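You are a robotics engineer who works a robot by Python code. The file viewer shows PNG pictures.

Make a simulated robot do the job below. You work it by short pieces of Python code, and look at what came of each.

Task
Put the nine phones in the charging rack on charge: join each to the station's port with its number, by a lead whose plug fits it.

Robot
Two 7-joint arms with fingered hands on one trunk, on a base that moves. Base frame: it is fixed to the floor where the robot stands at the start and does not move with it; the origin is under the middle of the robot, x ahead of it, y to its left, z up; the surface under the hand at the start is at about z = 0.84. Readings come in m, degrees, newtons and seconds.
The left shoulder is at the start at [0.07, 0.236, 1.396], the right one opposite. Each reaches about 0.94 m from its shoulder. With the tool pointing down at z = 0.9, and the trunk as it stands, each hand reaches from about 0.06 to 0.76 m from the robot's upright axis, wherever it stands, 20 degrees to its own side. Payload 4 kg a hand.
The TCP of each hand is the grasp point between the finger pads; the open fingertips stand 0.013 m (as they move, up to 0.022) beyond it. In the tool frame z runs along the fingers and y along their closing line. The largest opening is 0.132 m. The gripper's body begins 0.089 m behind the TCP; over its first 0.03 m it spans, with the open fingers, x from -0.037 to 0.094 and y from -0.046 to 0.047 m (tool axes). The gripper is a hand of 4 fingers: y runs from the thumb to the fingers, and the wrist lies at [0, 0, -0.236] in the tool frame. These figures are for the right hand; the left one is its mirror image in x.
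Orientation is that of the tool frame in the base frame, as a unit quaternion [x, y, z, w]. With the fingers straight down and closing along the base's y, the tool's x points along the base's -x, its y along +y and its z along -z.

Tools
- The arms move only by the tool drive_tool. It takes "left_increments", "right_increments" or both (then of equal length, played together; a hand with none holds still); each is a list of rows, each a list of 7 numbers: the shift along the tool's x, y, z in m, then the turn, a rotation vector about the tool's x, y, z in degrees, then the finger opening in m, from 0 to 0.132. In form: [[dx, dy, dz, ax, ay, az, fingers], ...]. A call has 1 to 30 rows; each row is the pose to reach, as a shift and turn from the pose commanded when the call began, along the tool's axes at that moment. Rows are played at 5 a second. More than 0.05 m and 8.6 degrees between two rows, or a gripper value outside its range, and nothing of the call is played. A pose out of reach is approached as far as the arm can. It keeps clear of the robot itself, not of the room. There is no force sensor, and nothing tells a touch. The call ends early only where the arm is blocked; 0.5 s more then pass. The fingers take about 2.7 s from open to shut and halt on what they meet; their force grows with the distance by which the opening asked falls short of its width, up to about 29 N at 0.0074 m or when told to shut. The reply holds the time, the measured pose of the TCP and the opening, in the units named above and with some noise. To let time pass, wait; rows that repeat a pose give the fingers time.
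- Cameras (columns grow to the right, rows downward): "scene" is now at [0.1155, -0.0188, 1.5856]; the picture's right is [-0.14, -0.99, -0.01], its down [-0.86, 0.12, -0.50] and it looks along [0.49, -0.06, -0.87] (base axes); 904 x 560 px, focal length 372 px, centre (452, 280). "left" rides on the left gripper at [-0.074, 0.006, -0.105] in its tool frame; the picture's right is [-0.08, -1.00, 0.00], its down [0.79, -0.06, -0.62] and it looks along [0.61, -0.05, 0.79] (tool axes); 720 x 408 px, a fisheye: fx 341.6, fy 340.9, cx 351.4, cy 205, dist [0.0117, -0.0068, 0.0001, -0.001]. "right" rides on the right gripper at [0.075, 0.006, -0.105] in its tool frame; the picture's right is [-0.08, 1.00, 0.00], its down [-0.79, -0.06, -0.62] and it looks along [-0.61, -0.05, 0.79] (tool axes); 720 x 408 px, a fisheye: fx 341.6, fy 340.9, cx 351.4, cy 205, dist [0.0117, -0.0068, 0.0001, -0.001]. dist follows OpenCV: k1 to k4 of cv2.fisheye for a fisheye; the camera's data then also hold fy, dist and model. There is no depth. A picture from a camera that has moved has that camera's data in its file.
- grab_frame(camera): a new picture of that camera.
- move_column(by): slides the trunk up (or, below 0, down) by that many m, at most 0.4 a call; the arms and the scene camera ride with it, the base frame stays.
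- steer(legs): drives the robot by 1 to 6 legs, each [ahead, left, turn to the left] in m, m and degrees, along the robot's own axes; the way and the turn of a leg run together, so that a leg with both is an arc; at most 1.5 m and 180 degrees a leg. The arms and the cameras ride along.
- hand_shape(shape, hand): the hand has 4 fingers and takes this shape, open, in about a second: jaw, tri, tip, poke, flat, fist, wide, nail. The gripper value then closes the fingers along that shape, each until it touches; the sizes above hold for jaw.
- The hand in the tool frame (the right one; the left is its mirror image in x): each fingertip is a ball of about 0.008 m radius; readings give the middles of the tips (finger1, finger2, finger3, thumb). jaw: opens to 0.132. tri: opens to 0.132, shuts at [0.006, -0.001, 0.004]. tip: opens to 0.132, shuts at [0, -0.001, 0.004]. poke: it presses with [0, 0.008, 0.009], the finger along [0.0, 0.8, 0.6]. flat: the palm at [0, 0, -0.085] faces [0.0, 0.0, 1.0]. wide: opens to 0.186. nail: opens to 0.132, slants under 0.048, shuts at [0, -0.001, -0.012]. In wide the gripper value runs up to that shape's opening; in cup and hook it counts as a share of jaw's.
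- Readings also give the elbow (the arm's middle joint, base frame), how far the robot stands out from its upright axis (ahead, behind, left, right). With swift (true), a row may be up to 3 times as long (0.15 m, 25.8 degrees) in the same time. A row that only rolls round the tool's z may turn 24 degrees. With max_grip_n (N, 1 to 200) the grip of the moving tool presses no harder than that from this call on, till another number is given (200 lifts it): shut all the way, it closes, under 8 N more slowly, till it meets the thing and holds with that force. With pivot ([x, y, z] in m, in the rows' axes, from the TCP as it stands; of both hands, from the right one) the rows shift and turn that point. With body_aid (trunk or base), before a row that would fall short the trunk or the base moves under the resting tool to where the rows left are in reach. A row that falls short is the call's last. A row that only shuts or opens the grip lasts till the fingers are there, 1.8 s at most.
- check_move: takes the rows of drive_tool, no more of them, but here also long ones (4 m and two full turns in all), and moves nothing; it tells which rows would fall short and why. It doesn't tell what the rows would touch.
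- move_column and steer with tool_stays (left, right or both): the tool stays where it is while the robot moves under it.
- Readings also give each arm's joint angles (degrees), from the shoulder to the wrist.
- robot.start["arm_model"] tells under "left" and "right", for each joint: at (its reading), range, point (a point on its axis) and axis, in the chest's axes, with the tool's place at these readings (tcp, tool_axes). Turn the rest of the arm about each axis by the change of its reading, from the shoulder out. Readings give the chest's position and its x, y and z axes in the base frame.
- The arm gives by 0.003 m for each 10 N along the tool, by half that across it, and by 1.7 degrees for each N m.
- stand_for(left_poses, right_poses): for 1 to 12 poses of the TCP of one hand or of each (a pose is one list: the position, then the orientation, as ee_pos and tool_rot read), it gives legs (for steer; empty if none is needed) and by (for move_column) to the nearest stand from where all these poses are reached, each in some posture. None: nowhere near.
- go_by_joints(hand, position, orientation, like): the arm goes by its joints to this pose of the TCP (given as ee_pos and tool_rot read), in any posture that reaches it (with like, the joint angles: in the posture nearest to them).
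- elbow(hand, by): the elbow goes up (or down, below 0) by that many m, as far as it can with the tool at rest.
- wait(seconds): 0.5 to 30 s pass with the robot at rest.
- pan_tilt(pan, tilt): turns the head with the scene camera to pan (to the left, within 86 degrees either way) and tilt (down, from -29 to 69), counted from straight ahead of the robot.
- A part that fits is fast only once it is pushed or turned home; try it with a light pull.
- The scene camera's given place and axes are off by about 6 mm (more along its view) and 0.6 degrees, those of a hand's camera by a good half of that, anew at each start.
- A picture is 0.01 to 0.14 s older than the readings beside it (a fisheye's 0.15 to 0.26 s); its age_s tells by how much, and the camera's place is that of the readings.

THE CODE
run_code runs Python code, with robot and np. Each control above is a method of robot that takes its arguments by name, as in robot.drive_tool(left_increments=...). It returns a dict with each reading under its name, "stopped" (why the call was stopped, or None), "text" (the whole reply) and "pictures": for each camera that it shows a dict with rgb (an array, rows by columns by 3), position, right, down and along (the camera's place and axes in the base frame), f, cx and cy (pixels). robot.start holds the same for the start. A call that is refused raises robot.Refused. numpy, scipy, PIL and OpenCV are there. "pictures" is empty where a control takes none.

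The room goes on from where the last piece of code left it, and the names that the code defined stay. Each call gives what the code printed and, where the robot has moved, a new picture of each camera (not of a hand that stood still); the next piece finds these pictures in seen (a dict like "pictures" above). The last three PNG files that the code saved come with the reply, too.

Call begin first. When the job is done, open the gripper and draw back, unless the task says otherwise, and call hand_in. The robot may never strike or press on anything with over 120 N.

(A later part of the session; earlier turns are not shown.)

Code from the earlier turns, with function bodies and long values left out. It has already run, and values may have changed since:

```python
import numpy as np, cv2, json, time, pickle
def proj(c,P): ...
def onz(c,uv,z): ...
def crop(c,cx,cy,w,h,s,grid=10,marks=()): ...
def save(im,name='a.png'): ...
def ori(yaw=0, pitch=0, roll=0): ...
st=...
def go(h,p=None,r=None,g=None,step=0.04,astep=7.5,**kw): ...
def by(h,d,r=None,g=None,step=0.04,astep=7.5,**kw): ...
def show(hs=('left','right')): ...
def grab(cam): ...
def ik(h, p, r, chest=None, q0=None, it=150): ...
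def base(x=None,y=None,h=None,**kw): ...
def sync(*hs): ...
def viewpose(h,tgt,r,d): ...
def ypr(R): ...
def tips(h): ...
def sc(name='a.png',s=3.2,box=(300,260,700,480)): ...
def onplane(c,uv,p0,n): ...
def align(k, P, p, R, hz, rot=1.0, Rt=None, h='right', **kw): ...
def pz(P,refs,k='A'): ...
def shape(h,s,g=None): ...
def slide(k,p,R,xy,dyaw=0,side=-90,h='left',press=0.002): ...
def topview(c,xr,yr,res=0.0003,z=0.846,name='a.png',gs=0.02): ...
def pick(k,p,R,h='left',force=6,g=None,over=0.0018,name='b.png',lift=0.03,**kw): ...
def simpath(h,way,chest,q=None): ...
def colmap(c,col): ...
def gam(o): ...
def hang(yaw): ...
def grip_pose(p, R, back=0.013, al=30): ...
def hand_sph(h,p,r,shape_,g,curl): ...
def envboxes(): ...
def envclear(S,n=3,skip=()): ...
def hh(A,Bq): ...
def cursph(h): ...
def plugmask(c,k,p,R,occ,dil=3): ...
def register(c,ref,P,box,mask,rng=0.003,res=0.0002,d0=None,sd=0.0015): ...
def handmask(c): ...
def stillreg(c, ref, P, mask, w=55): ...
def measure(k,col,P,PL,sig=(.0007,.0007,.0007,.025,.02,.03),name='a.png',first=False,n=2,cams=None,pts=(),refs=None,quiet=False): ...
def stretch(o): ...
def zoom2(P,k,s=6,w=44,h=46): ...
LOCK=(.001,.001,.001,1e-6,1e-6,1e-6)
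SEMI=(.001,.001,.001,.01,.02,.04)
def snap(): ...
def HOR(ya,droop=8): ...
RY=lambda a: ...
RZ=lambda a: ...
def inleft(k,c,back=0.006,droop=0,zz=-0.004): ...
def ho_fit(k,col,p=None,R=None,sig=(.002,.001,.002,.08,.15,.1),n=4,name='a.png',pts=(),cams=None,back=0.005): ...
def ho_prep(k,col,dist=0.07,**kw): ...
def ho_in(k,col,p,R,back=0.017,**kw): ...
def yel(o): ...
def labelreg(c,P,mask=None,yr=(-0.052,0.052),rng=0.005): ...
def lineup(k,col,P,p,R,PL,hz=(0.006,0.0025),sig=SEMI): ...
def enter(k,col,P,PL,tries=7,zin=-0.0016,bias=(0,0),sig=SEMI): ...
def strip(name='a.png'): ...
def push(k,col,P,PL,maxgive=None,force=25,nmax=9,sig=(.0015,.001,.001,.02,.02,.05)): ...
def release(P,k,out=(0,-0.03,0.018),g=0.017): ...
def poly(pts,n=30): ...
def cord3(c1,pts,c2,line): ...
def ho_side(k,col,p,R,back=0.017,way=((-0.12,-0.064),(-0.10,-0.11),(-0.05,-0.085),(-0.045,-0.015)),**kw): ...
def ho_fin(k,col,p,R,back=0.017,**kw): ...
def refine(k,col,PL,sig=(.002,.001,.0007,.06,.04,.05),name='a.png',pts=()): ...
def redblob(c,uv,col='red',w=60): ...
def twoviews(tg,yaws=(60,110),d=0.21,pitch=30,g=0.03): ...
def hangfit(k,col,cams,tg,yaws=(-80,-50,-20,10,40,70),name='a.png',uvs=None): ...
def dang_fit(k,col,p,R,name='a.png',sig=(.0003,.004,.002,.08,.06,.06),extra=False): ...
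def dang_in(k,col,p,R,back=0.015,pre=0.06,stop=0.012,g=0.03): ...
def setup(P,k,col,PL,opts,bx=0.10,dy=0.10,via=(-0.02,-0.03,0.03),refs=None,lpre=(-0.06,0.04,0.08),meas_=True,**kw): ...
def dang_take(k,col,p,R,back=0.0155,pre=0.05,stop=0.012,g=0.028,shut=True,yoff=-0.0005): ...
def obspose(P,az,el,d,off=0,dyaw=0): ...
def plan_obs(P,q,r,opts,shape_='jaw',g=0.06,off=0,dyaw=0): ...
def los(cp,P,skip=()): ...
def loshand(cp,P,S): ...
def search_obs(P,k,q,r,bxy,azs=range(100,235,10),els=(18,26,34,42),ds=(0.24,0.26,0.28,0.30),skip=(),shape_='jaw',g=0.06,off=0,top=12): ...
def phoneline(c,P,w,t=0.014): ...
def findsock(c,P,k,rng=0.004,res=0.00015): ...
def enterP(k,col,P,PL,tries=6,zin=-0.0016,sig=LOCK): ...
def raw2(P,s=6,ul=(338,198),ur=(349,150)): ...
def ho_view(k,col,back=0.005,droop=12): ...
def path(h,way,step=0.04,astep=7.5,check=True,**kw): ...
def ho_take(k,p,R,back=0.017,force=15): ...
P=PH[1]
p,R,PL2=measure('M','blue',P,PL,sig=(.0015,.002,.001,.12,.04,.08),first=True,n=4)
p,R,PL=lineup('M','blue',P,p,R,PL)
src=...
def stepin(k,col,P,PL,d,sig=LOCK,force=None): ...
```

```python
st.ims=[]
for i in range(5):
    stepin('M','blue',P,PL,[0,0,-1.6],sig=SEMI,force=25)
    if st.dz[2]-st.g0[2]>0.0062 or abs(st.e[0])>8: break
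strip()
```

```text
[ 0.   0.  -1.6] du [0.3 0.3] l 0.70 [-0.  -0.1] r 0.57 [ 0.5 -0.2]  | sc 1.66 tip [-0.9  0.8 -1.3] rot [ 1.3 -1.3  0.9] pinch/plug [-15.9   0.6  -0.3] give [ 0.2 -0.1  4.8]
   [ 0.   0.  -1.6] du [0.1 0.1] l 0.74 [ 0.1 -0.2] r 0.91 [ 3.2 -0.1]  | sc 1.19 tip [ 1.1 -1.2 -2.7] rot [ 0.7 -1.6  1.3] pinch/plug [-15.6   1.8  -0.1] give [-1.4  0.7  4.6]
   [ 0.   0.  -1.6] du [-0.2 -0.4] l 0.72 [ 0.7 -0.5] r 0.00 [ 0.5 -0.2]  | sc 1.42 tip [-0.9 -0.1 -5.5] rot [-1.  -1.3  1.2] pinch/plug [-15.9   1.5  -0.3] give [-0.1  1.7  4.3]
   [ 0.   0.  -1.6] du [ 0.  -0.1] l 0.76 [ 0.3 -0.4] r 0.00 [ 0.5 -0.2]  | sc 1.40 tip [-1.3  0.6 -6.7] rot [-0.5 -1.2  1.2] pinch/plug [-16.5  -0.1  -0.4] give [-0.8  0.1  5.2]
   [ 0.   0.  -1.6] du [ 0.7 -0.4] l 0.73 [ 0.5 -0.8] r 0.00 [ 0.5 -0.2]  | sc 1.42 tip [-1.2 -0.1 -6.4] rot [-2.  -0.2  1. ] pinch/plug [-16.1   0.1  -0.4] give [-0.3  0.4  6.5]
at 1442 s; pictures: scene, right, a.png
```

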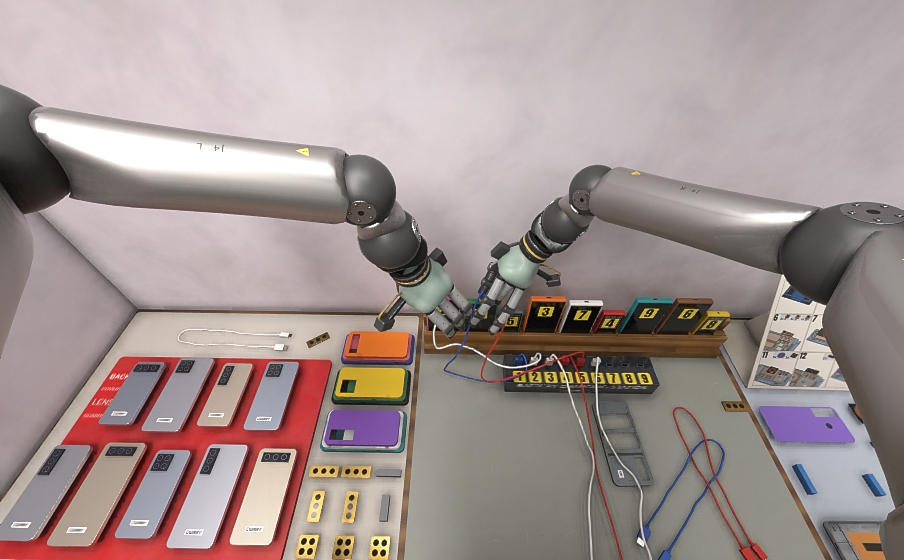

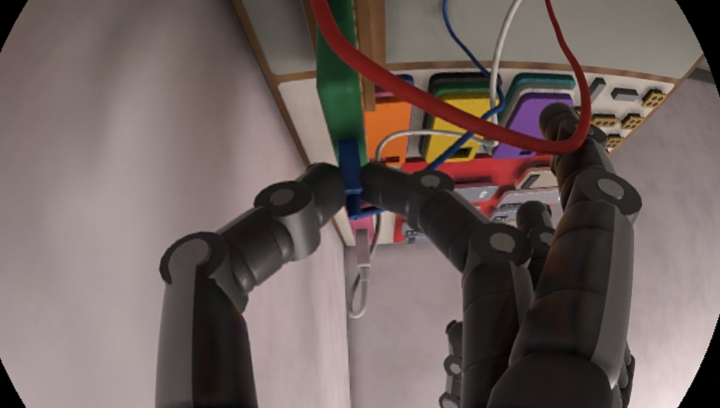

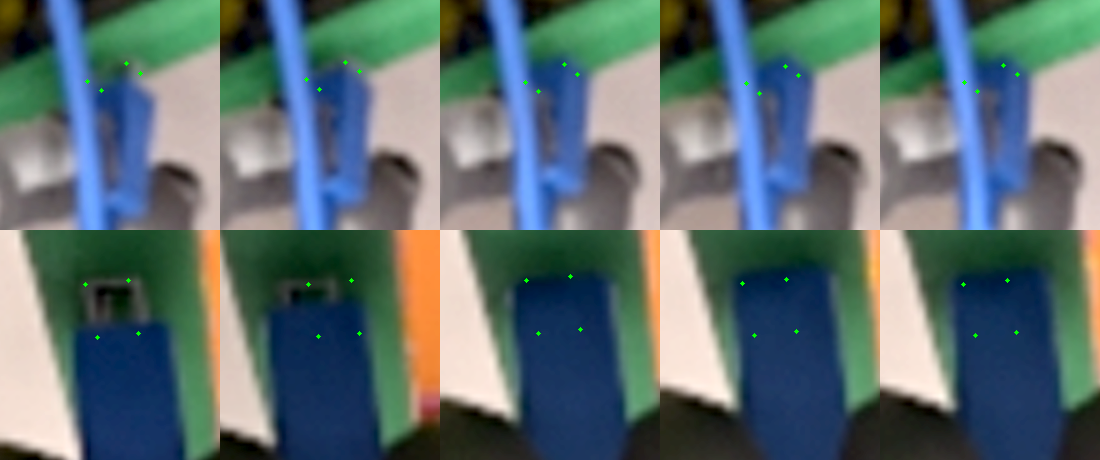

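```python
stepin('M','blue',P,PL,[0,0,-1.3],sig=SEMI,force=25)
release(P,'M',out=(0,-0.018,0.028)); st.ph.add(1)
by('right',[-0.01,-0.03,0.07],step=0.012)
cl=look('left',3); save(stretch(crop(cl,342,200,120,100,6,0)),'a.png')
```

```text
[ 0.   0.  -1.3] du [ 0.7 -0.6] l 0.72 [ 0.6 -0.9] r 0.00 [ 0.5 -0.2]  | sc 1.40 tip [-1.6  0.3 -5.6] rot [-2.1 -0.5  0.9] pinch/plug [-15.7   0.8  -0.3] give [-0.8  2.3  7.6]
at 1450 s; pictures: scene, right, b.png, a.png
```

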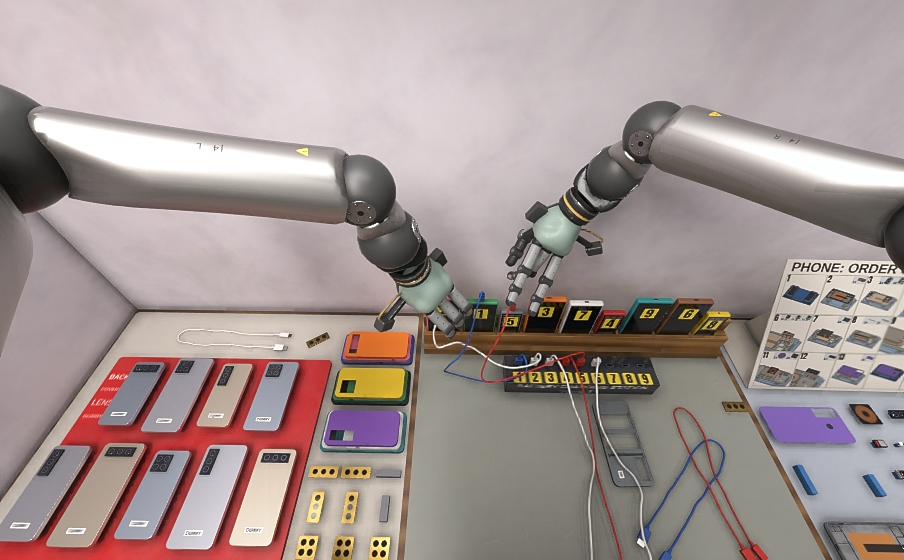

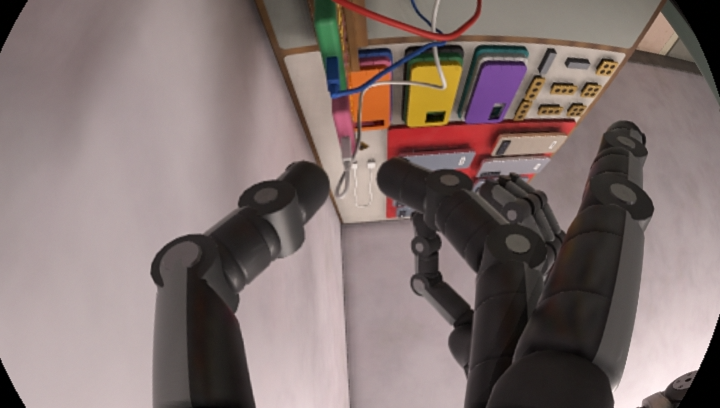

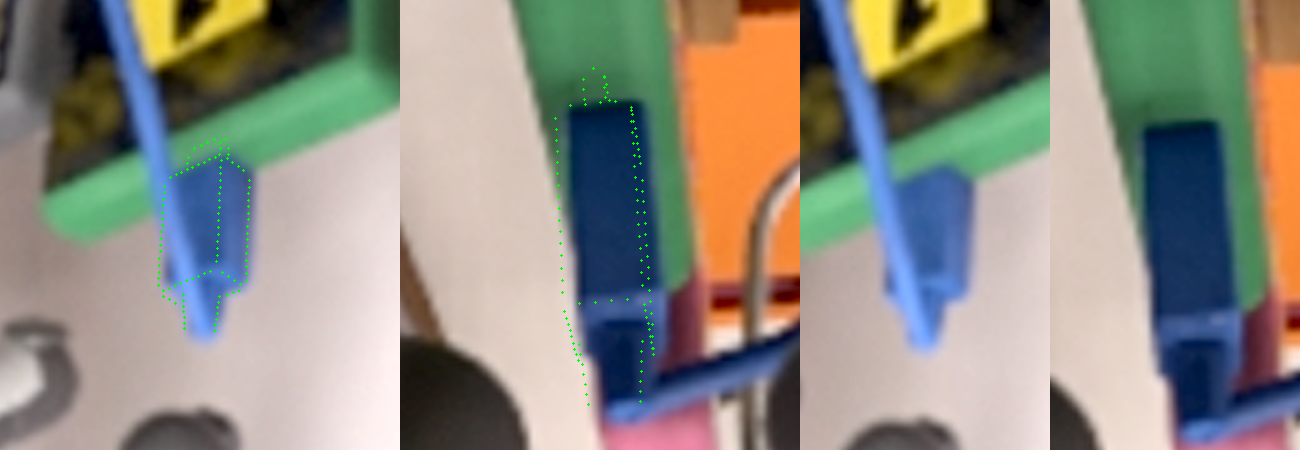

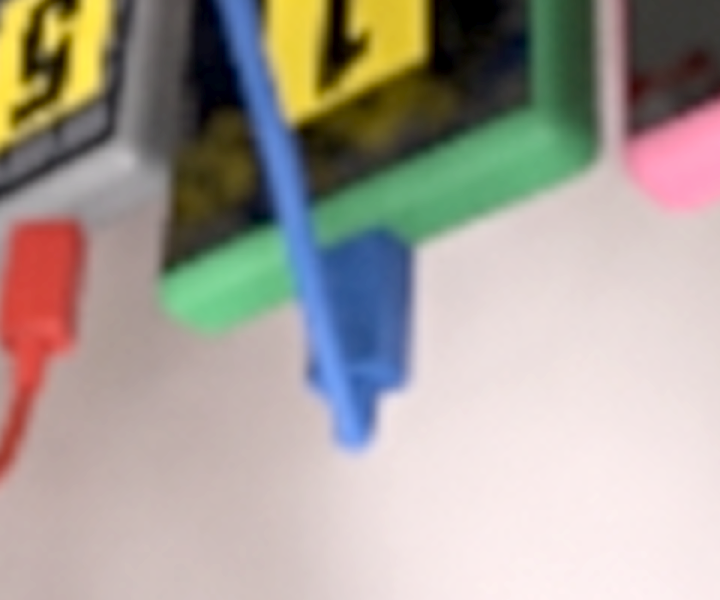

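```python
sync(); by('left',[-0.06,0.04,0.05],step=0.02); go('right',[0.60,-0.06,1.16],step=0.03)
go('right',[0.52,-0.15,1.14],ori(70,30),step=0.03); go('left',[0.54,0.30,1.16],ori(100,0),step=0.03)
print(base(-0.02,0.08,0,tool_stays='both')); print(base(-0.17,0.03,0)); show()
cs=sc('b.png',s=4,box=(340,200,640,480))
```

```text
[-0.0184  0.0806 -0.2   ]
[-0.1676  0.0308 -0.1   ]
left T [0.3886 0.2537 1.1622] err mm [0. 0. 0.] deg [0. 0. 0.] gap 0.0598 J [117.3, 35.8, -121.9, 97.2, -71.9, 19.6, -21.1] elb [0.17 0.44 1.54]
right T [ 0.3738 -0.1977  1.1424] err mm [0. 0. 0.] deg [0. 0. 0.] gap 0.0148 J [96.5, 62.7, -98.5, 108.8, -59.1, 13.5, -20.8] elb [ 0.09 -0.5   1.44]
at 1464 s; pictures: scene, right, left, b.png
```

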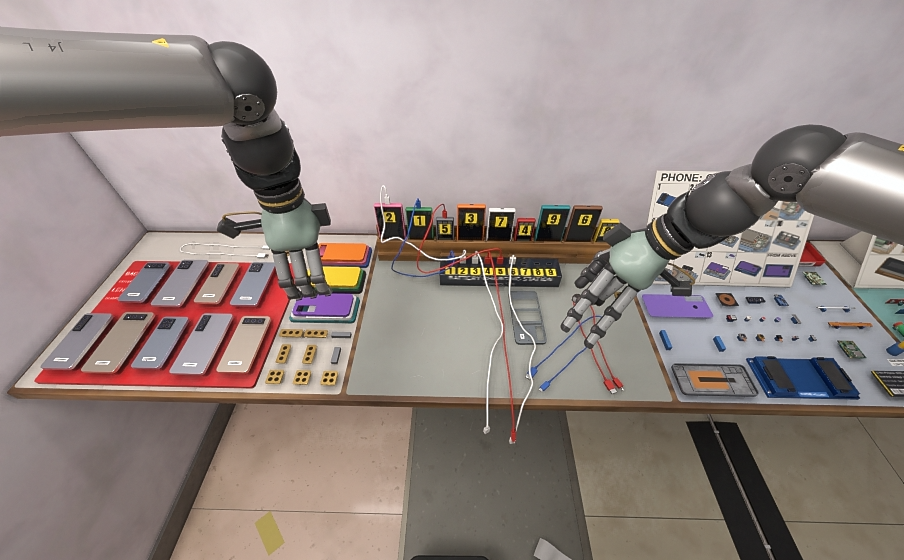

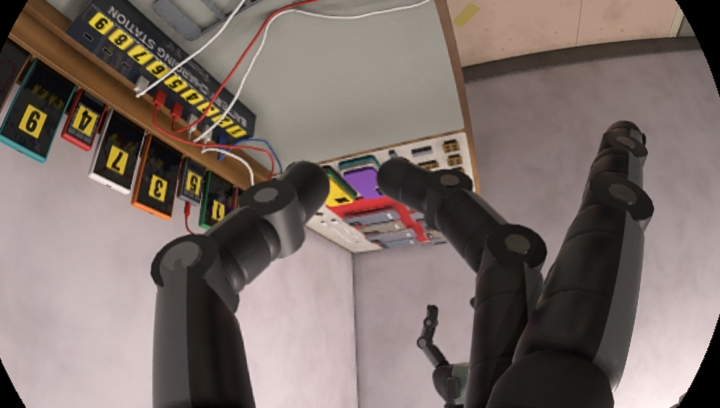

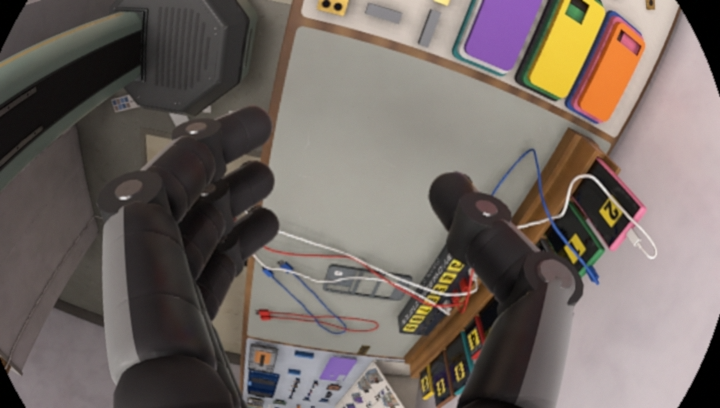

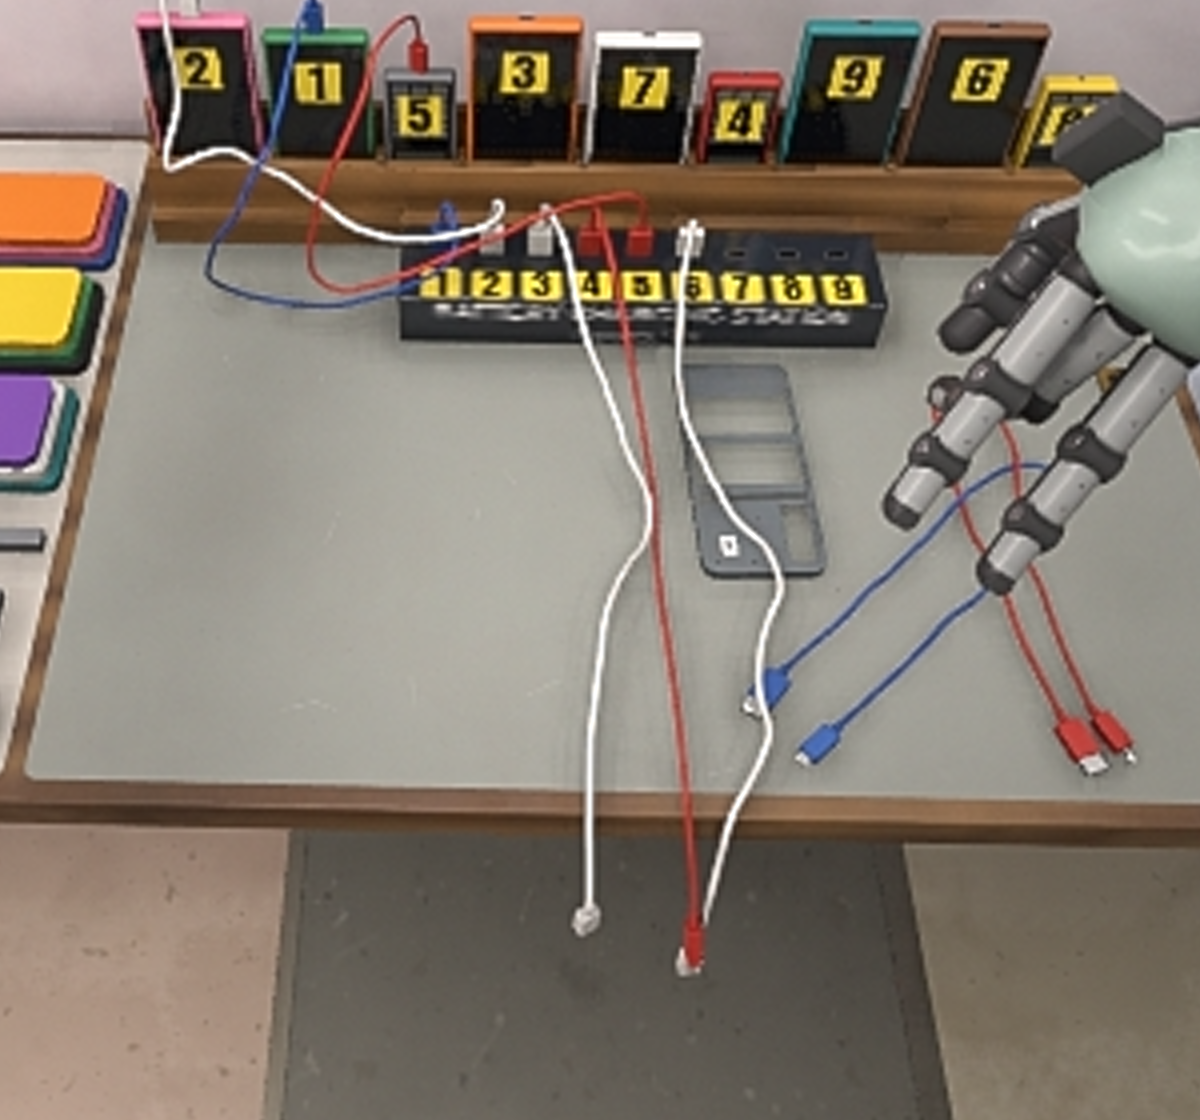

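```python
tg=onz(cs,np.array([486.5,430.]),0.825); print(tg)
cams=[]
for yw,d,pit in ((75,0.25,10),(15,0.22,22)):
    r=ori(yw,pit); p=viewpose('right',tg,r,d); print(yw,p,envclear(hand_sph('right',p,r,'tip',0.03,None),1),ik('right',p,r,it=60)); sync('right')
    go('right',p,r,0.03,step=0.03); cams.append(look('right',2))
save(np.hstack([stretch(crop(c,*proj(c,tg),120,120,5,10)) for c in cams]),'a.png')
```

```text
[ 0.2575 -0.0507  0.825 ]
75 [ 0.2276 -0.1398  0.9013] [(77, 'table')] (array([  73.,   47., -110.,  115.,  -53.,  -22.,  -15.]), 0.0, 29)
15 [ 0.1775 -0.0676  0.8652] [(125, 'table')] (array([  50.,   38., -103.,  120.,  -48.,  -64.,   44.]), 0.0, 24)
at 1470 s; pictures: scene, right, a.png
```

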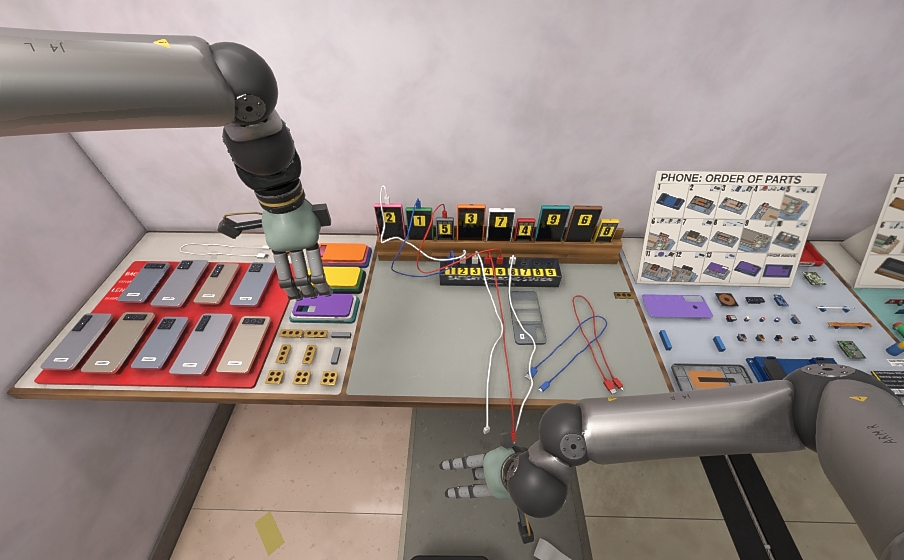

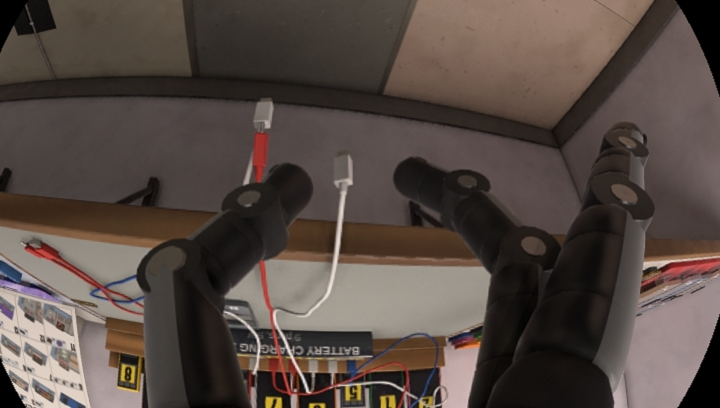

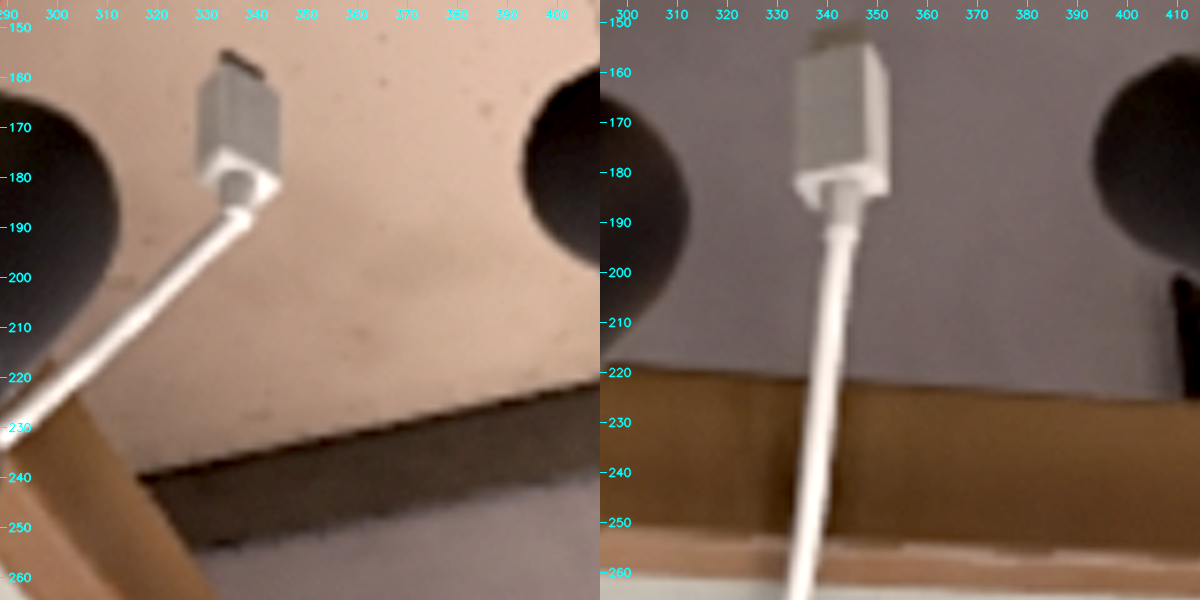

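```python
C3=cord3(cams[1],[(343,192),(340,220),(337,250),(332,280),(325,298),(310,309)],cs,[(487,428),(487.3,400),(488,375),(491,350),(496,340),(502,330)])
print(C3)
sync(); path('right',[([0.16,-0.12,0.98],None,None),([0.33,-0.33,1.12],ori(70,30),None)],step=0.03)
print(base(-0.11,0.0,0,tool_stays='right')); sync()
go('left',[0.38,0.02,1.05],ori(20,0),0.03); shape('left','nail',0.03); go('left',[0.345,-0.055,0.93],ori(-8,0),0.03)
c=look('left',2); cs=grab('scene'); save(crop(c,355,150,200,260,3,20),'a.png')
```

```text
[[ 0.2785 -0.0546  0.8017]
 [ 0.2932 -0.0548  0.8169]
 [ 0.309  -0.0549  0.8344]
 [ 0.3313 -0.0558  0.8512]
 [ 0.3615 -0.0581  0.8584]
 [ 0.4157 -0.0671  0.8564]]
[-0.1117  0.0004  0.1   ]
at 1484 s; pictures: scene, right, left, a.png
```

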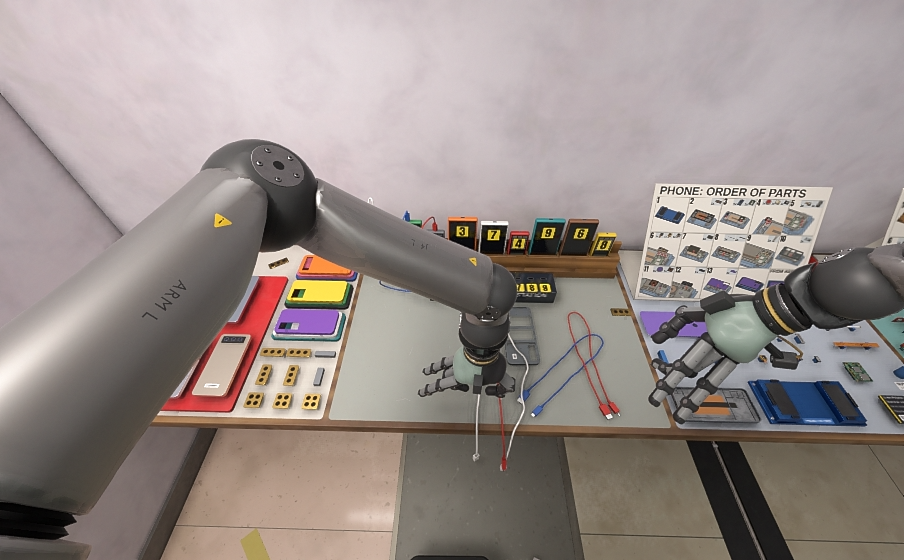

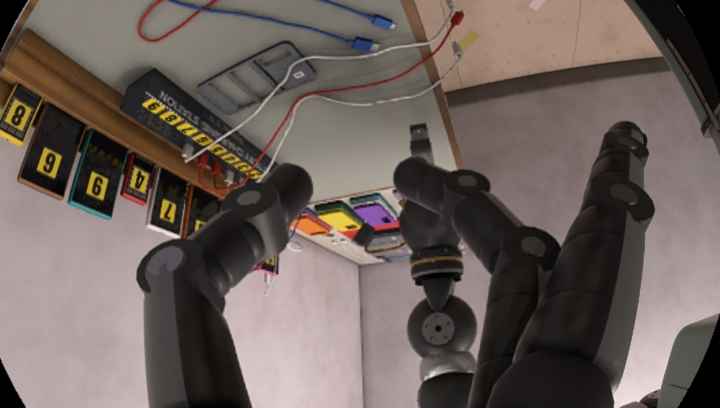

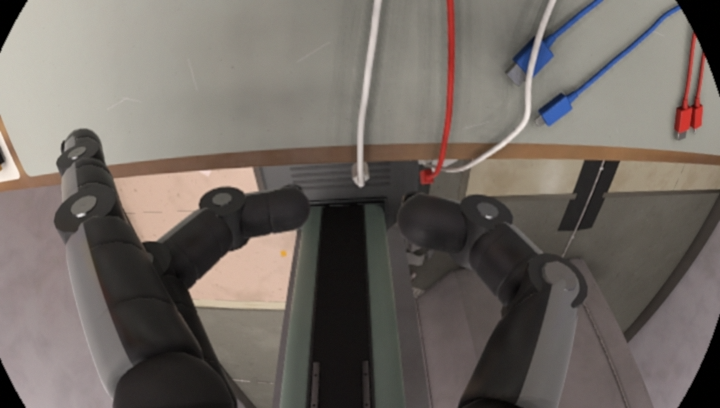

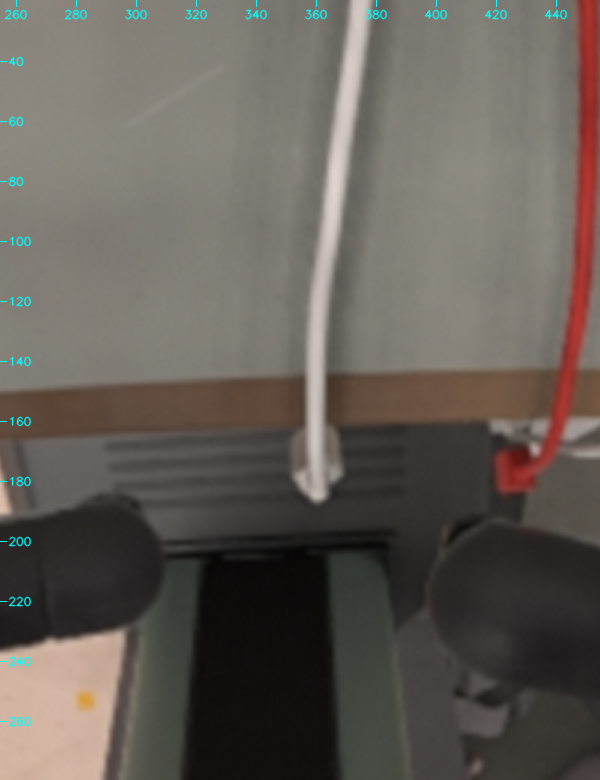

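```python
import subprocess, glob, os
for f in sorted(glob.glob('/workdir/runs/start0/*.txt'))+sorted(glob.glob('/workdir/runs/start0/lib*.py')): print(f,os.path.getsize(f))
show()
```

```text
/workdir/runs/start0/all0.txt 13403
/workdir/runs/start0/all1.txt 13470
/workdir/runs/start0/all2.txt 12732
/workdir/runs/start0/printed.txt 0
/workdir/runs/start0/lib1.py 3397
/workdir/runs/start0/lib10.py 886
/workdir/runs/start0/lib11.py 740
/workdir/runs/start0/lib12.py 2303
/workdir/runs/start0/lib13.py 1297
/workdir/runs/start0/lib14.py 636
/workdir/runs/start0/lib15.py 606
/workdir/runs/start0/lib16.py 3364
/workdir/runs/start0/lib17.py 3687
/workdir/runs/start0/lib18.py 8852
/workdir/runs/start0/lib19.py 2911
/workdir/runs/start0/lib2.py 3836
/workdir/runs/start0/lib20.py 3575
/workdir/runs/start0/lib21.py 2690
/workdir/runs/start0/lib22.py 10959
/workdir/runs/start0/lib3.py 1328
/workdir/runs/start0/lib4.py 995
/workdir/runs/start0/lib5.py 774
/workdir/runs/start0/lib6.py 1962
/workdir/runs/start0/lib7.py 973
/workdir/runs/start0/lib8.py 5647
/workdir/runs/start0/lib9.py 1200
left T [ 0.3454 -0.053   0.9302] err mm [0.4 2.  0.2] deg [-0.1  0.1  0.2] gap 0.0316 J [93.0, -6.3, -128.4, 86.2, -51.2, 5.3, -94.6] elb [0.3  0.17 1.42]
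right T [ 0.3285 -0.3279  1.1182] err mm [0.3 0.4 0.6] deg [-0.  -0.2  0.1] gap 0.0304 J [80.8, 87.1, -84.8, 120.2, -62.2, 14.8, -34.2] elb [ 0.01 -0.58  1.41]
at 1484 s; pictures: none, as the robot has not moved
```

View /workdir/runs/start0/all0.txt

```text
     1	##### lib7.py
     2	
     3	def slot_tpl(w,t,res,rim=0.0008,pad=0.002,blur=0.0005,rnd=False):
     4	    hx=int((t/2+rim+pad)/res); hy=int((w/2+rim+pad)/res); xx,yy=np.mgrid[-hx:hx+1,-hy:hy+1]*res
     5	    d=np.hypot(xx,yy)-w/2 if rnd else np.maximum(abs(xx)-t/2,abs(yy)-w/2)
     6	    im=np.where(d<0,0.0,np.where(d<rim,1.0,0.25)).astype(np.float32)
     7	    return cv2.GaussianBlur(im,(0,0),blur/res)
     8	def findslot(c,P,w=0.0134,t=0.0059,rng=0.005,res=0.0002,rnd=False):
     9	    tp=slot_tpl(w,t,res,rnd=rnd); hx,hy=tp.shape[0]//2*res+rng,tp.shape[1]//2*res+rng
    10	    o=ortho(c,(P[0]-hx,P[0]+hx),(P[1]-hy,P[1]+hy),P[2],res).astype(np.float32).mean(2)
    11	    s=cv2.matchTemplate(o,tp,cv2.TM_CCOEFF_NORMED); i,j=np.unravel_index(s.argmax(),s.shape); di=dj=0
    12	    if 0<i<s.shape[0]-1 and 0<j<s.shape[1]-1:
    13	        di=0.5*(s[i-1,j]-s[i+1,j])/(s[i-1,j]-2*s[i,j]+s[i+1,j]); dj=0.5*(s[i,j-1]-s[i,j+1])/(s[i,j-1]-2*s[i,j]+s[i,j+1])
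    14	    return np.array([P[0]+hx-(i+di+tp.shape[0]//2)*res,P[1]+hy-(j+dj+tp.shape[1]//2)*res,P[2]]),float(s[i,j])
    15	
    16	##### lib8.py
    17	
    18	from scipy.ndimage import map_coordinates
    19	DIM={'A':dict(L=0.022,W=0.016,H=0.008,l=0.010,w=0.012,h=0.0045),
    20	     'C':dict(L=0.022,W=0.012,H=0.007,l=0.0065,w=0.0083,h=0.0025),
    21	     'M':dict(L=0.022,W=0.012,H=0.007,l=0.006,w=0.0069,h=0.002),
    22	     'P':dict(L=0.022,W=0.012,H=0.007,l=0.009,w=0.002,h=0.002)}
    23	# plug frame: origin at the middle of the body's front face, x to the tip, y width, z thickness
    24	def boxes(k):
    25	    d=DIM[k] if isinstance(k,str) else k
    26	    return [(np.array([-d['L'],-d['W']/2,-d['H']/2]),np.array([0,d['W']/2,d['H']/2])),(np.array([0,-d['w']/2,-d['h']/2]),np.array([d['l'],d['w']/2,d['h']/2])),(np.array([-d['L']-0.008,-0.0024,-0.0024]),np.array([-d['L'],0.0024,0.0024]))]
    27	def hit_box(o,P,lo,hi):
    28	    d=P-o; d=np.where(abs(d)<1e-12,1e-12,d); t0=(lo-o)/d; t1=(hi-o)/d
    29	    tn=np.minimum(t0,t1).max(1); tf=np.maximum(t0,t1).min(1); return (tn<tf)&(tn<0.997)&(tf>0)
    30	def hit_sph(o,P,C,r):
    31	    d=P-o; L=np.linalg.norm(d,axis=1); u=d/L[:,None]; t=np.minimum((C-o)@u.T,L[None])
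    32	    return (np.linalg.norm(o+t[...,None]*u[None]-C[:,None],axis=2)<r[:,None]).any(0)
    33	def fingersph(h,tp,tr,tips,shape):
    34	    ang=np.radians(45 if shape=='tip' else 70); C=[]; r=[]
    35	    for i,sg,rad in ((1,1,0.0085),(3,-1,0.0098)):
    36	        for s in np.arange(0,0.03,0.004):
    37	            C.append(tips[i]+s*np.array([0,sg*np.sin(ang),-np.cos(ang)])); r.append(rad+(0.002 if s>0.015 else 0))
    38	    return tp+tr.apply(np.array(C)),np.array(r)
    39	def samples(k,c,p,R,occ=None,step=0.001):
    40	    o=R.inv().apply(np.asarray(c['position'])-p); bx=boxes(k); E=[]; F=[]
    41	    for bi,(lo,hi) in enumerate(bx[:2]):
    42	        for ax in range(3):
    43	            a1,a2=[i for i in range(3) if i!=ax]
    44	            for s1 in (0,1):
    45	                for s2 in (0,1):
    46	                    v1=(o[a1]>hi[a1]) if s1 else (o[a1]<lo[a1]); v2=(o[a2]>hi[a2]) if s2 else (o[a2]<lo[a2])
    47	                    if not(v1 or v2): continue
    48	                    if bi==1 and ax!=0 and s1==0: continue
    49	                    n=max(1,int((hi[ax]-lo[ax])/step)-1)
    50	                    for t in (np.arange(n)+1)/(n+1):
    51	                        q=np.zeros(3); q[ax]=lo[ax]+t*(hi[ax]-lo[ax]); q[a1]=(lo,hi)[s1][a1]; q[a2]=(lo,hi)[s2][a2]
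    52	                        E.append(np.r_[q,np.eye(3)[ax],bi,v1!=v2])
    53	    E=np.array(E); keep=np.ones(len(E),bool)
    54	    for bi,(lo,hi) in enumerate(bx): keep&=~(hit_box(o,E[:,:3],lo,hi)&(E[:,6]!=bi))
    55	    if occ is not None: keep&=~hit_sph(np.asarray(c['position']),p+R.apply(E[:,:3]),*occ)
    56	    return E[keep]
    57	def colmap(c,col):
    58	    im=c['rgb'].astype(np.float32); R,G,Bl=im[...,0],im[...,1],im[...,2]
    59	    if col=='red': return np.clip(((R-np.maximum(G,Bl))/(R+15)-0.15)/0.3,0,1)
    60	    if col=='blue': return np.clip(((Bl-R)/(Bl+15)-0.1)/0.3,0,1)
    61	    return np.clip((im.min(2)-c.get('wlo',110))/c.get('wsp',90),0,1)
    62	def samp(im,uv):
    63	    sh=uv.shape[:-1]; u=uv.reshape(-1,2).astype(np.float32); n=len(u); m=-(-n//1000)*1000
    64	    u=np.vstack([u,np.zeros((m-n,2),np.float32)]).reshape(-1,1000,2)
    65	    o=cv2.remap(im,u[...,0],u[...,1],cv2.INTER_LINEAR); return o.reshape(m,-1)[:n].reshape(*sh,-1)
    66	def fitplug(k,col,cams,p,R,sig,occs=None,iters=14,N=500,seed=0,prior=0.004,about=-0.011,wm=0.5):
    67	    # sig: 6 sigmas in the plug frame (m, rad)
    68	    rng=np.random.default_rng(seed); sig=np.asarray(sig,float); mu=np.zeros(6); Cv=np.eye(6); c0=np.array([about,0,0])
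    69	    occs=occs or [None]*len(cams); cm=[colmap(c,col) for c in cams]; ims=[np.sqrt(c['rgb'].astype(np.float32)/255) for c in cams]
    70	    def pose(x):
    71	        d=Rot.from_rotvec(x[3:]*sig[3:]); return p+R.apply(c0+x[:3]*sig[:3]-d.apply(c0)),R*d
    72	    for it in range(iters):
    73	        bl=max(0.5,3.0*0.72**it); X=rng.multivariate_normal(mu,Cv,N); X[0]=mu; pm,Rm=pose(mu); S=np.zeros(N)
    74	        Ms=R.as_matrix()@Rot.from_rotvec(X[:,3:]*sig[3:]).as_matrix(); Ps=p+R.apply(c0+X[:,:3]*sig[:3])-Ms@c0
    75	        for c,m,im,oc in zip(cams,cm,ims,occs):
    76	            E=samples(k,c,pm,Rm,oc)
    77	            if len(E)==0: continue
    78	            u0=proj(c,pm+Rm.apply(E[:,:3])); t=proj(c,pm+Rm.apply(E[:,:3]+0.0005*E[:,3:6]))-u0; ln=np.linalg.norm(t,axis=1); t/=ln[:,None]+1e-9
    79	            nr=np.c_[-t[:,1],t[:,0]]; nr*=np.sign(((u0-proj(c,pm+Rm.apply([-0.011,0,0])))*nr).sum(1))[:,None]
    80	            wl=np.minimum(ln/np.percentile(ln,90),1)
    81	            uv=proj(c,(np.einsum('nij,mj->nmi',Ms,E[:,:3])+Ps[:,None]).reshape(-1,3)).reshape(N,-1,2); d=max(0.8,bl)*nr
    82	            mb=cv2.GaussianBlur(m,(0,0),bl); ib=cv2.GaussianBlur(im,(0,0),bl)
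    83	            g=np.tanh(np.linalg.norm(samp(ib,uv+d)-samp(ib,uv-d),axis=2)/0.3); gm=(samp(mb,uv-d)-samp(mb,uv+d))[...,0]
    84	            body=E[:,6]==0; sil=E[:,7]>0
    85	            S+=(g*wl*np.where(body,np.where(sil,0.6,0.2),np.where(sil,wm,0.1))+gm*wl*(body&sil)).sum(1)/40
    86	        S-=prior*(X**2).sum(1); idx=np.argsort(-S)[:N//12]; Y=X[idx]; mu=Y.mean(0); Cv=0.3*Cv+0.7*np.cov(Y.T)*1.5+1e-6*np.eye(6)
    87	    pm,Rm=pose(mu); return pm,Rm,float(S[idx].mean())
    88	def overlay(c,k,p,R,occ=None,w=110,h=110,s=5,marks=(),about=-0.008,grid=10):
    89	    uv=proj(c,p+R.apply([about,0,0])); o=crop(c,uv[0],uv[1],w,h,s,grid,marks); x0=int(round(uv[0]-w/2)); y0=int(round(uv[1]-h/2))
    90	    E=samples(k,c,p,R,occ,0.0012)
    91	    for u in proj(c,p+R.apply(E[:,:3])): cv2.circle(o,(int(round((u[0]-x0+0.5)*s-0.5)),int(round((u[1]-y0+0.5)*s-0.5))),1,(0,255,0),-1)
    92	    return o
    93	ZT=0.840
    94	def flat(k,col,cams,xy,yaw,sp=0.004,sa=8,dz=0.0):
    95	    R=Rot.from_euler('z',yaw,degrees=True); p=np.array([xy[0],xy[1],ZT+DIM[k]['H']/2+dz])+R.apply([0.011,0,0])
    96	    best=max((fitplug(k,col,cams,p,R,[sp,sp,1e-6,1e-6,1e-6,np.radians(sa)],seed=s,N=300) for s in range(2)),key=lambda t:t[2])
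    97	    return best
    98	def yawof(R): a=R.apply([1,0,0]); return np.degrees(np.arctan2(a[1],a[0]))
    99	
   100	##### lib9.py
   101	
   102	PIN=np.array([0,-0.001,0.0045])
   103	def adopt(c): st.cmd[c['name']]=(B(c['tp']),RT*c['tr'])
   104	def occ_of(c,shapes=None):
   105	    Cs=[];rs=[]
   106	    for h in ('left','right'):
   107	        tp,tr=(c['tp'],c['tr']) if c['name']==h else c['tool'][h]
   108	        C,r=fingersph(h,tp,tr,c['tips'][h],st.r[h+'_shape']); Cs.append(C); rs.append(r)
   109	    return np.vstack(Cs),np.concatenate(rs)
   110	def pickpose(p,R,h='left',back=0.006,roll=1.5,side=0.0,flip=False):
   111	    yw=yawof(R)+(180 if (h=='right')!=flip else 0); r=ori(yw,0,roll); q=p+R.apply([-back,side,0]); q[2]=0
   112	    q=q-T(r.apply([0,-0.001,0]))*[1,1,0]; return q,r
   113	def hover(k,col,p,R,h='left',hz=0.03,gap=None,sp=0.003,sa=6,dz=0.0,name='a.png',**kw):
   114	    q,r=pickpose(p,R,h,**kw); gap=gap or DIM[k]['W']+0.009
   115	    sync(h); go(h,q+[0,0,ZT+hz],r,gap); c=look(h); oc=occ_of(c)
   116	    p0=np.array(p); p0[2]=ZT+DIM[k]['H']/2+dz
   117	    p,R,sc=max((fitplug(k,col,[c],p0,Rot.from_euler('z',yawof(R),degrees=True),[sp,sp,1e-6,1e-6,1e-6,np.radians(sa)],[oc],seed=s,N=300) for s in range(2)),key=lambda t:t[2])
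   118	    print('plug',p,round(yawof(R),1),'score',round(sc,2),'moved',np.round((p-p0)*1000,1)); st.c=c
   119	    if name: save(overlay(c,k,p,R,oc,w=200,h=130,s=4,grid=20),name)
   120	    return p,R
   121	
   122	##### lib10.py
   123	
   124	def recv_pose(p,R,back=0.016,al=30):
   125	    # right hand: thumb on the plug's upper face, plug axis al degrees off the tool z
   126	    a=R.apply([1,0,0]); n=R.apply([0,0,1]); n=n if n[2]>0 else -n
   127	    y=-n; s=np.cross(y,a); z=np.cos(np.radians(al))*a-np.sin(np.radians(al))*s; x=np.cross(y,z)
   128	    r=Rot.from_matrix(np.c_[x,y,z]); return p-back*a-r.apply(PIN),RT*r
   129	def inleft(k,c,back=0.006,droop=0):
   130	    Rl=Rot.from_matrix(np.array([[-1,0,0],[0,1,0],[0,0,-1.]]).T)*Rot.from_euler('y',-droop,degrees=True)
   131	    yc=(c['tips']['left'][1][1]+c['tips']['left'][3][1])/2+0.001
   132	    return c['tp']+c['tr'].apply(np.array([0,yc,-0.0065])+Rl.apply([back,0,0])),c['tr']*Rl
   133	def multi(k,col,cams,p,R,sig,n=3,**kw):
   134	    oc=[occ_of(c) for c in cams]
   135	    return max((fitplug(k,col,cams,p,R,sig,oc,seed=s,**kw) for s in range(n)),key=lambda t:t[2])
   136	def ypr(R): return np.round(R.as_euler('ZYX',degrees=True),1)
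   137	
   138	##### lib11.py
   139	
   140	RPORT=Rot.from_euler('z',-1.2,degrees=True)*Rot.from_euler('y',90,degrees=True)
   141	def toolfor(p,R,PL):
   142	    r=R*PL[1].inv(); return np.asarray(p)-r.apply(PL[0]),RT*r
   143	def plugnow(c,PL): return c['tp']+c['tr'].apply(PL[0]),c['tr']*PL[1]
   144	def shiftcam(c,d): c=dict(c); c['position']=c['position']+d; c['tp']=c['tp']+d; return c
   145	def slotline(c,P,w=0.0134,t=0.0059,R=RPORT):
   146	    return proj(c,P+R.apply(np.array([[0,-w/2,-t/2],[0,w/2,-t/2],[0,w/2,t/2],[0,-w/2,t/2],[0,-w/2,-t/2]])))
   147	def tips(h): return (st.r[h+'_finger_gap'],np.round(np.array(st.r[h+'_fingertips'])*1000).astype(int).tolist())
   148	def sc(name='a.png',s=3.2,box=(300,260,700,480)):
   149	    c=grab('scene'); x0,y0,x1,y1=box; save(crop(c,(x0+x1)/2,(y0+y1)/2,x1-x0,y1-y0,s,0),name); return c
   150	
   151	##### lib12.py
   152	
   153	def onplane(c,uv,p0,n):
   154	    d=ray(c,uv); o=np.asarray(c['position']); return o+d*((p0-o)@n)/(d@n)
   155	SLOT={'A':(0.0134,0.0059),'C':(0.0097,0.0039),'M':(0.0083,0.0034),'P':(0.0034,0.0034)}
   156	def measure(k,col,P,PL,sig=(.001,.001,.001,.04,.03,.05),name='a.png',refs=None,use=('left','right'),wlo=None,n=2,cams=None,pts=()):
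   157	    if cams is None: rd(); cams=[grab(h) for h in ('left','right')]
   158	    w,t=SLOT[k]; D=[]
   159	    for c in cams:
   160	        ds=[]
   161	        for Pq in (refs or [P]):
   162	            Q,s=(findslot(c,Pq,w,t,rng=0.004) if k=='A' else findsock(c,Pq,k))
   163	            if s>0.65: ds.append(Pq-Q)
   164	        st.D[c['name']]=np.median(ds,0) if ds else st.D.get(c['name']); D.append(st.D[c['name']]); print(c['name'],len(ds),None if not ds else np.round(D[-1]*1000,1),end='; ')
   165	    # camera shifts: a common part and a part each
   166	    def f(x):
   167	        o=[x[:3]/0.0015,x[3:]/0.0006]
   168	        for i,c in enumerate(cams):
   169	            if D[i] is not None:
   170	                u=unit(P-c['position']); e=x[:3]+x[3+3*i:6+3*i]-D[i]; o.append((e-u*(u@e))/0.00005)
   171	        return np.concatenate(o)
   172	    x=least_squares(f,np.zeros(9),x_scale=1e-3).x
   173	    out=[shiftcam(c,x[:3]+x[3+3*i:6+3*i]) for i,c in enumerate(cams)]; print('common',np.round(x[:3]*1000,1))
   174	    for c in out:
   175	        if wlo: c['wlo']=wlo
   176	    cl,cr=out; p,R=plugnow(cr,PL)
   177	    p,R,s=multi(k,col,[c for c in out if c['name'] in use],p,R,sig,n=n,about=-0.008,pts=pts)
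   178	    tip=p+R.apply([DIM[k]['l'],0,0]); e=(R*RPORT.inv()).as_rotvec(degrees=True)
   179	    PL2=(cr['tr'].inv().apply(p-cr['tp']),cr['tr'].inv()*R)
   180	    print('score %.2f'%s,'tip-port mm',np.round((tip-P)*1000,2),'rot err',np.round(e,1),'PL',np.round(PL2[0]*1000,1),np.round((PL2[1]*PL[1].inv()).as_rotvec(degrees=True),1))
   181	    if name: save(np.hstack([overlay(c,k,p,R,occ_of(c),w=ww,h=ww,s=540/ww,marks=[slotline(c,P,w,t)],about=0.0) for c,ww in ((cl,90),(cr,135))]),name)
   182	    st.cl,st.cr=cl,cr
   183	    return p,R,PL2
   184	def align(k,P,p,R,hz,rot=1.0,Rt=None,h='right',**kw):
   185	    # move the plug, now at (p,R), so that its tip stands hz over P
   186	    Rt=RPORT if Rt is None else Rt
   187	    dR=Rot.from_rotvec((Rt*R.inv()).as_rotvec()*rot); tip=p+R.apply([DIM[k]['l'],0,0]); tp=(st.cr if h=='right' else st.cl)['tp']
   188	    new=P+[0,0,hz]+dR.apply(tp-tip)
   189	    return by(h,new-tp,RT*dR*RT.inv()*st.cmd[h][1],step=0.01,**kw)
   190	
   191	##### lib13.py
   192	
   193	def shape(h,s,g=None):
   194	    if st.r[h+'_shape']!=s: upd(robot.hand_shape(shape=s,hand=h)); st.g[h]=0.132
   195	    if g is not None: go(h,g=g)
   196	def slide(k,p,R,xy,dyaw=0,side=-90,h='left',press=0.002):
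   197	    c0=p+R.apply([-0.011,0,0]); yw=yawof(R)+side; top=ZT+DIM[k]['H']+0.0125
   198	    while yw<-60: yw+=360
   199	    sync(h); by(h,[0,0,max(0,0.93-T(meas(h)[0])[2])]); shape(h,'tip'); 
   200	    go(h,[c0[0],c0[1],0.92],ori(yw,0),0.003); sync(h); go(h,[c0[0],c0[1],top+0.008],ori(yw,0)); adopt(look(h))
   201	    go(h,[c0[0],c0[1],top-press],ori(yw,0),step=0.003); print('press',np.round(T(meas(h)[0]-st.cmd[h][0])*1000,1))
   202	    go(h,[xy[0],xy[1],top-press],ori(yw+dyaw,0),step=0.008,astep=5); by(h,[0,0,0.05],step=0.02)
   203	    Rn=Rot.from_euler('z',dyaw,degrees=True)*R
   204	    return np.array([xy[0],xy[1],p[2]])+Rn.apply([0.011,0,0]),Rn
   205	def topview(c,xr,yr,res=0.0003,z=0.846,name='a.png',gs=0.02):
   206	    o=ortho(c,xr,yr,z,res).copy()
   207	    for x in np.arange(np.ceil(xr[0]/gs)*gs,xr[1],gs): i=int((xr[1]-x)/res); cv2.line(o,(0,i),(8,i),(0,255,255)); cv2.putText(o,'%.2f'%x,(10,i+4),0,0.4,(0,255,255),1,cv2.LINE_AA)
   208	    for y in np.arange(np.ceil(yr[0]/gs)*gs,yr[1],gs): j=int((yr[1]-y)/res); cv2.line(o,(j,0),(j,8),(0,255,255)); cv2.putText(o,'%.2f'%y,(j-16,20),0,0.4,(0,255,255),1,cv2.LINE_AA)
   209	    if name: save(o,name)
   210	    return o
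   211	
   212	##### lib14.py
   213	
   214	def pick(k,p,R,h='left',force=6,g=None,over=0.0018,name='b.png',lift=0.03,**kw):
   215	    adopt(st.c); q,r=pickpose(p,R,h,**kw); g=(0.004 if k=='A' else 0.002) if g is None else g
   216	    go(h,q+[0,0,0.849],r,step=0.01); c=look(h); adopt(c)
   217	
```

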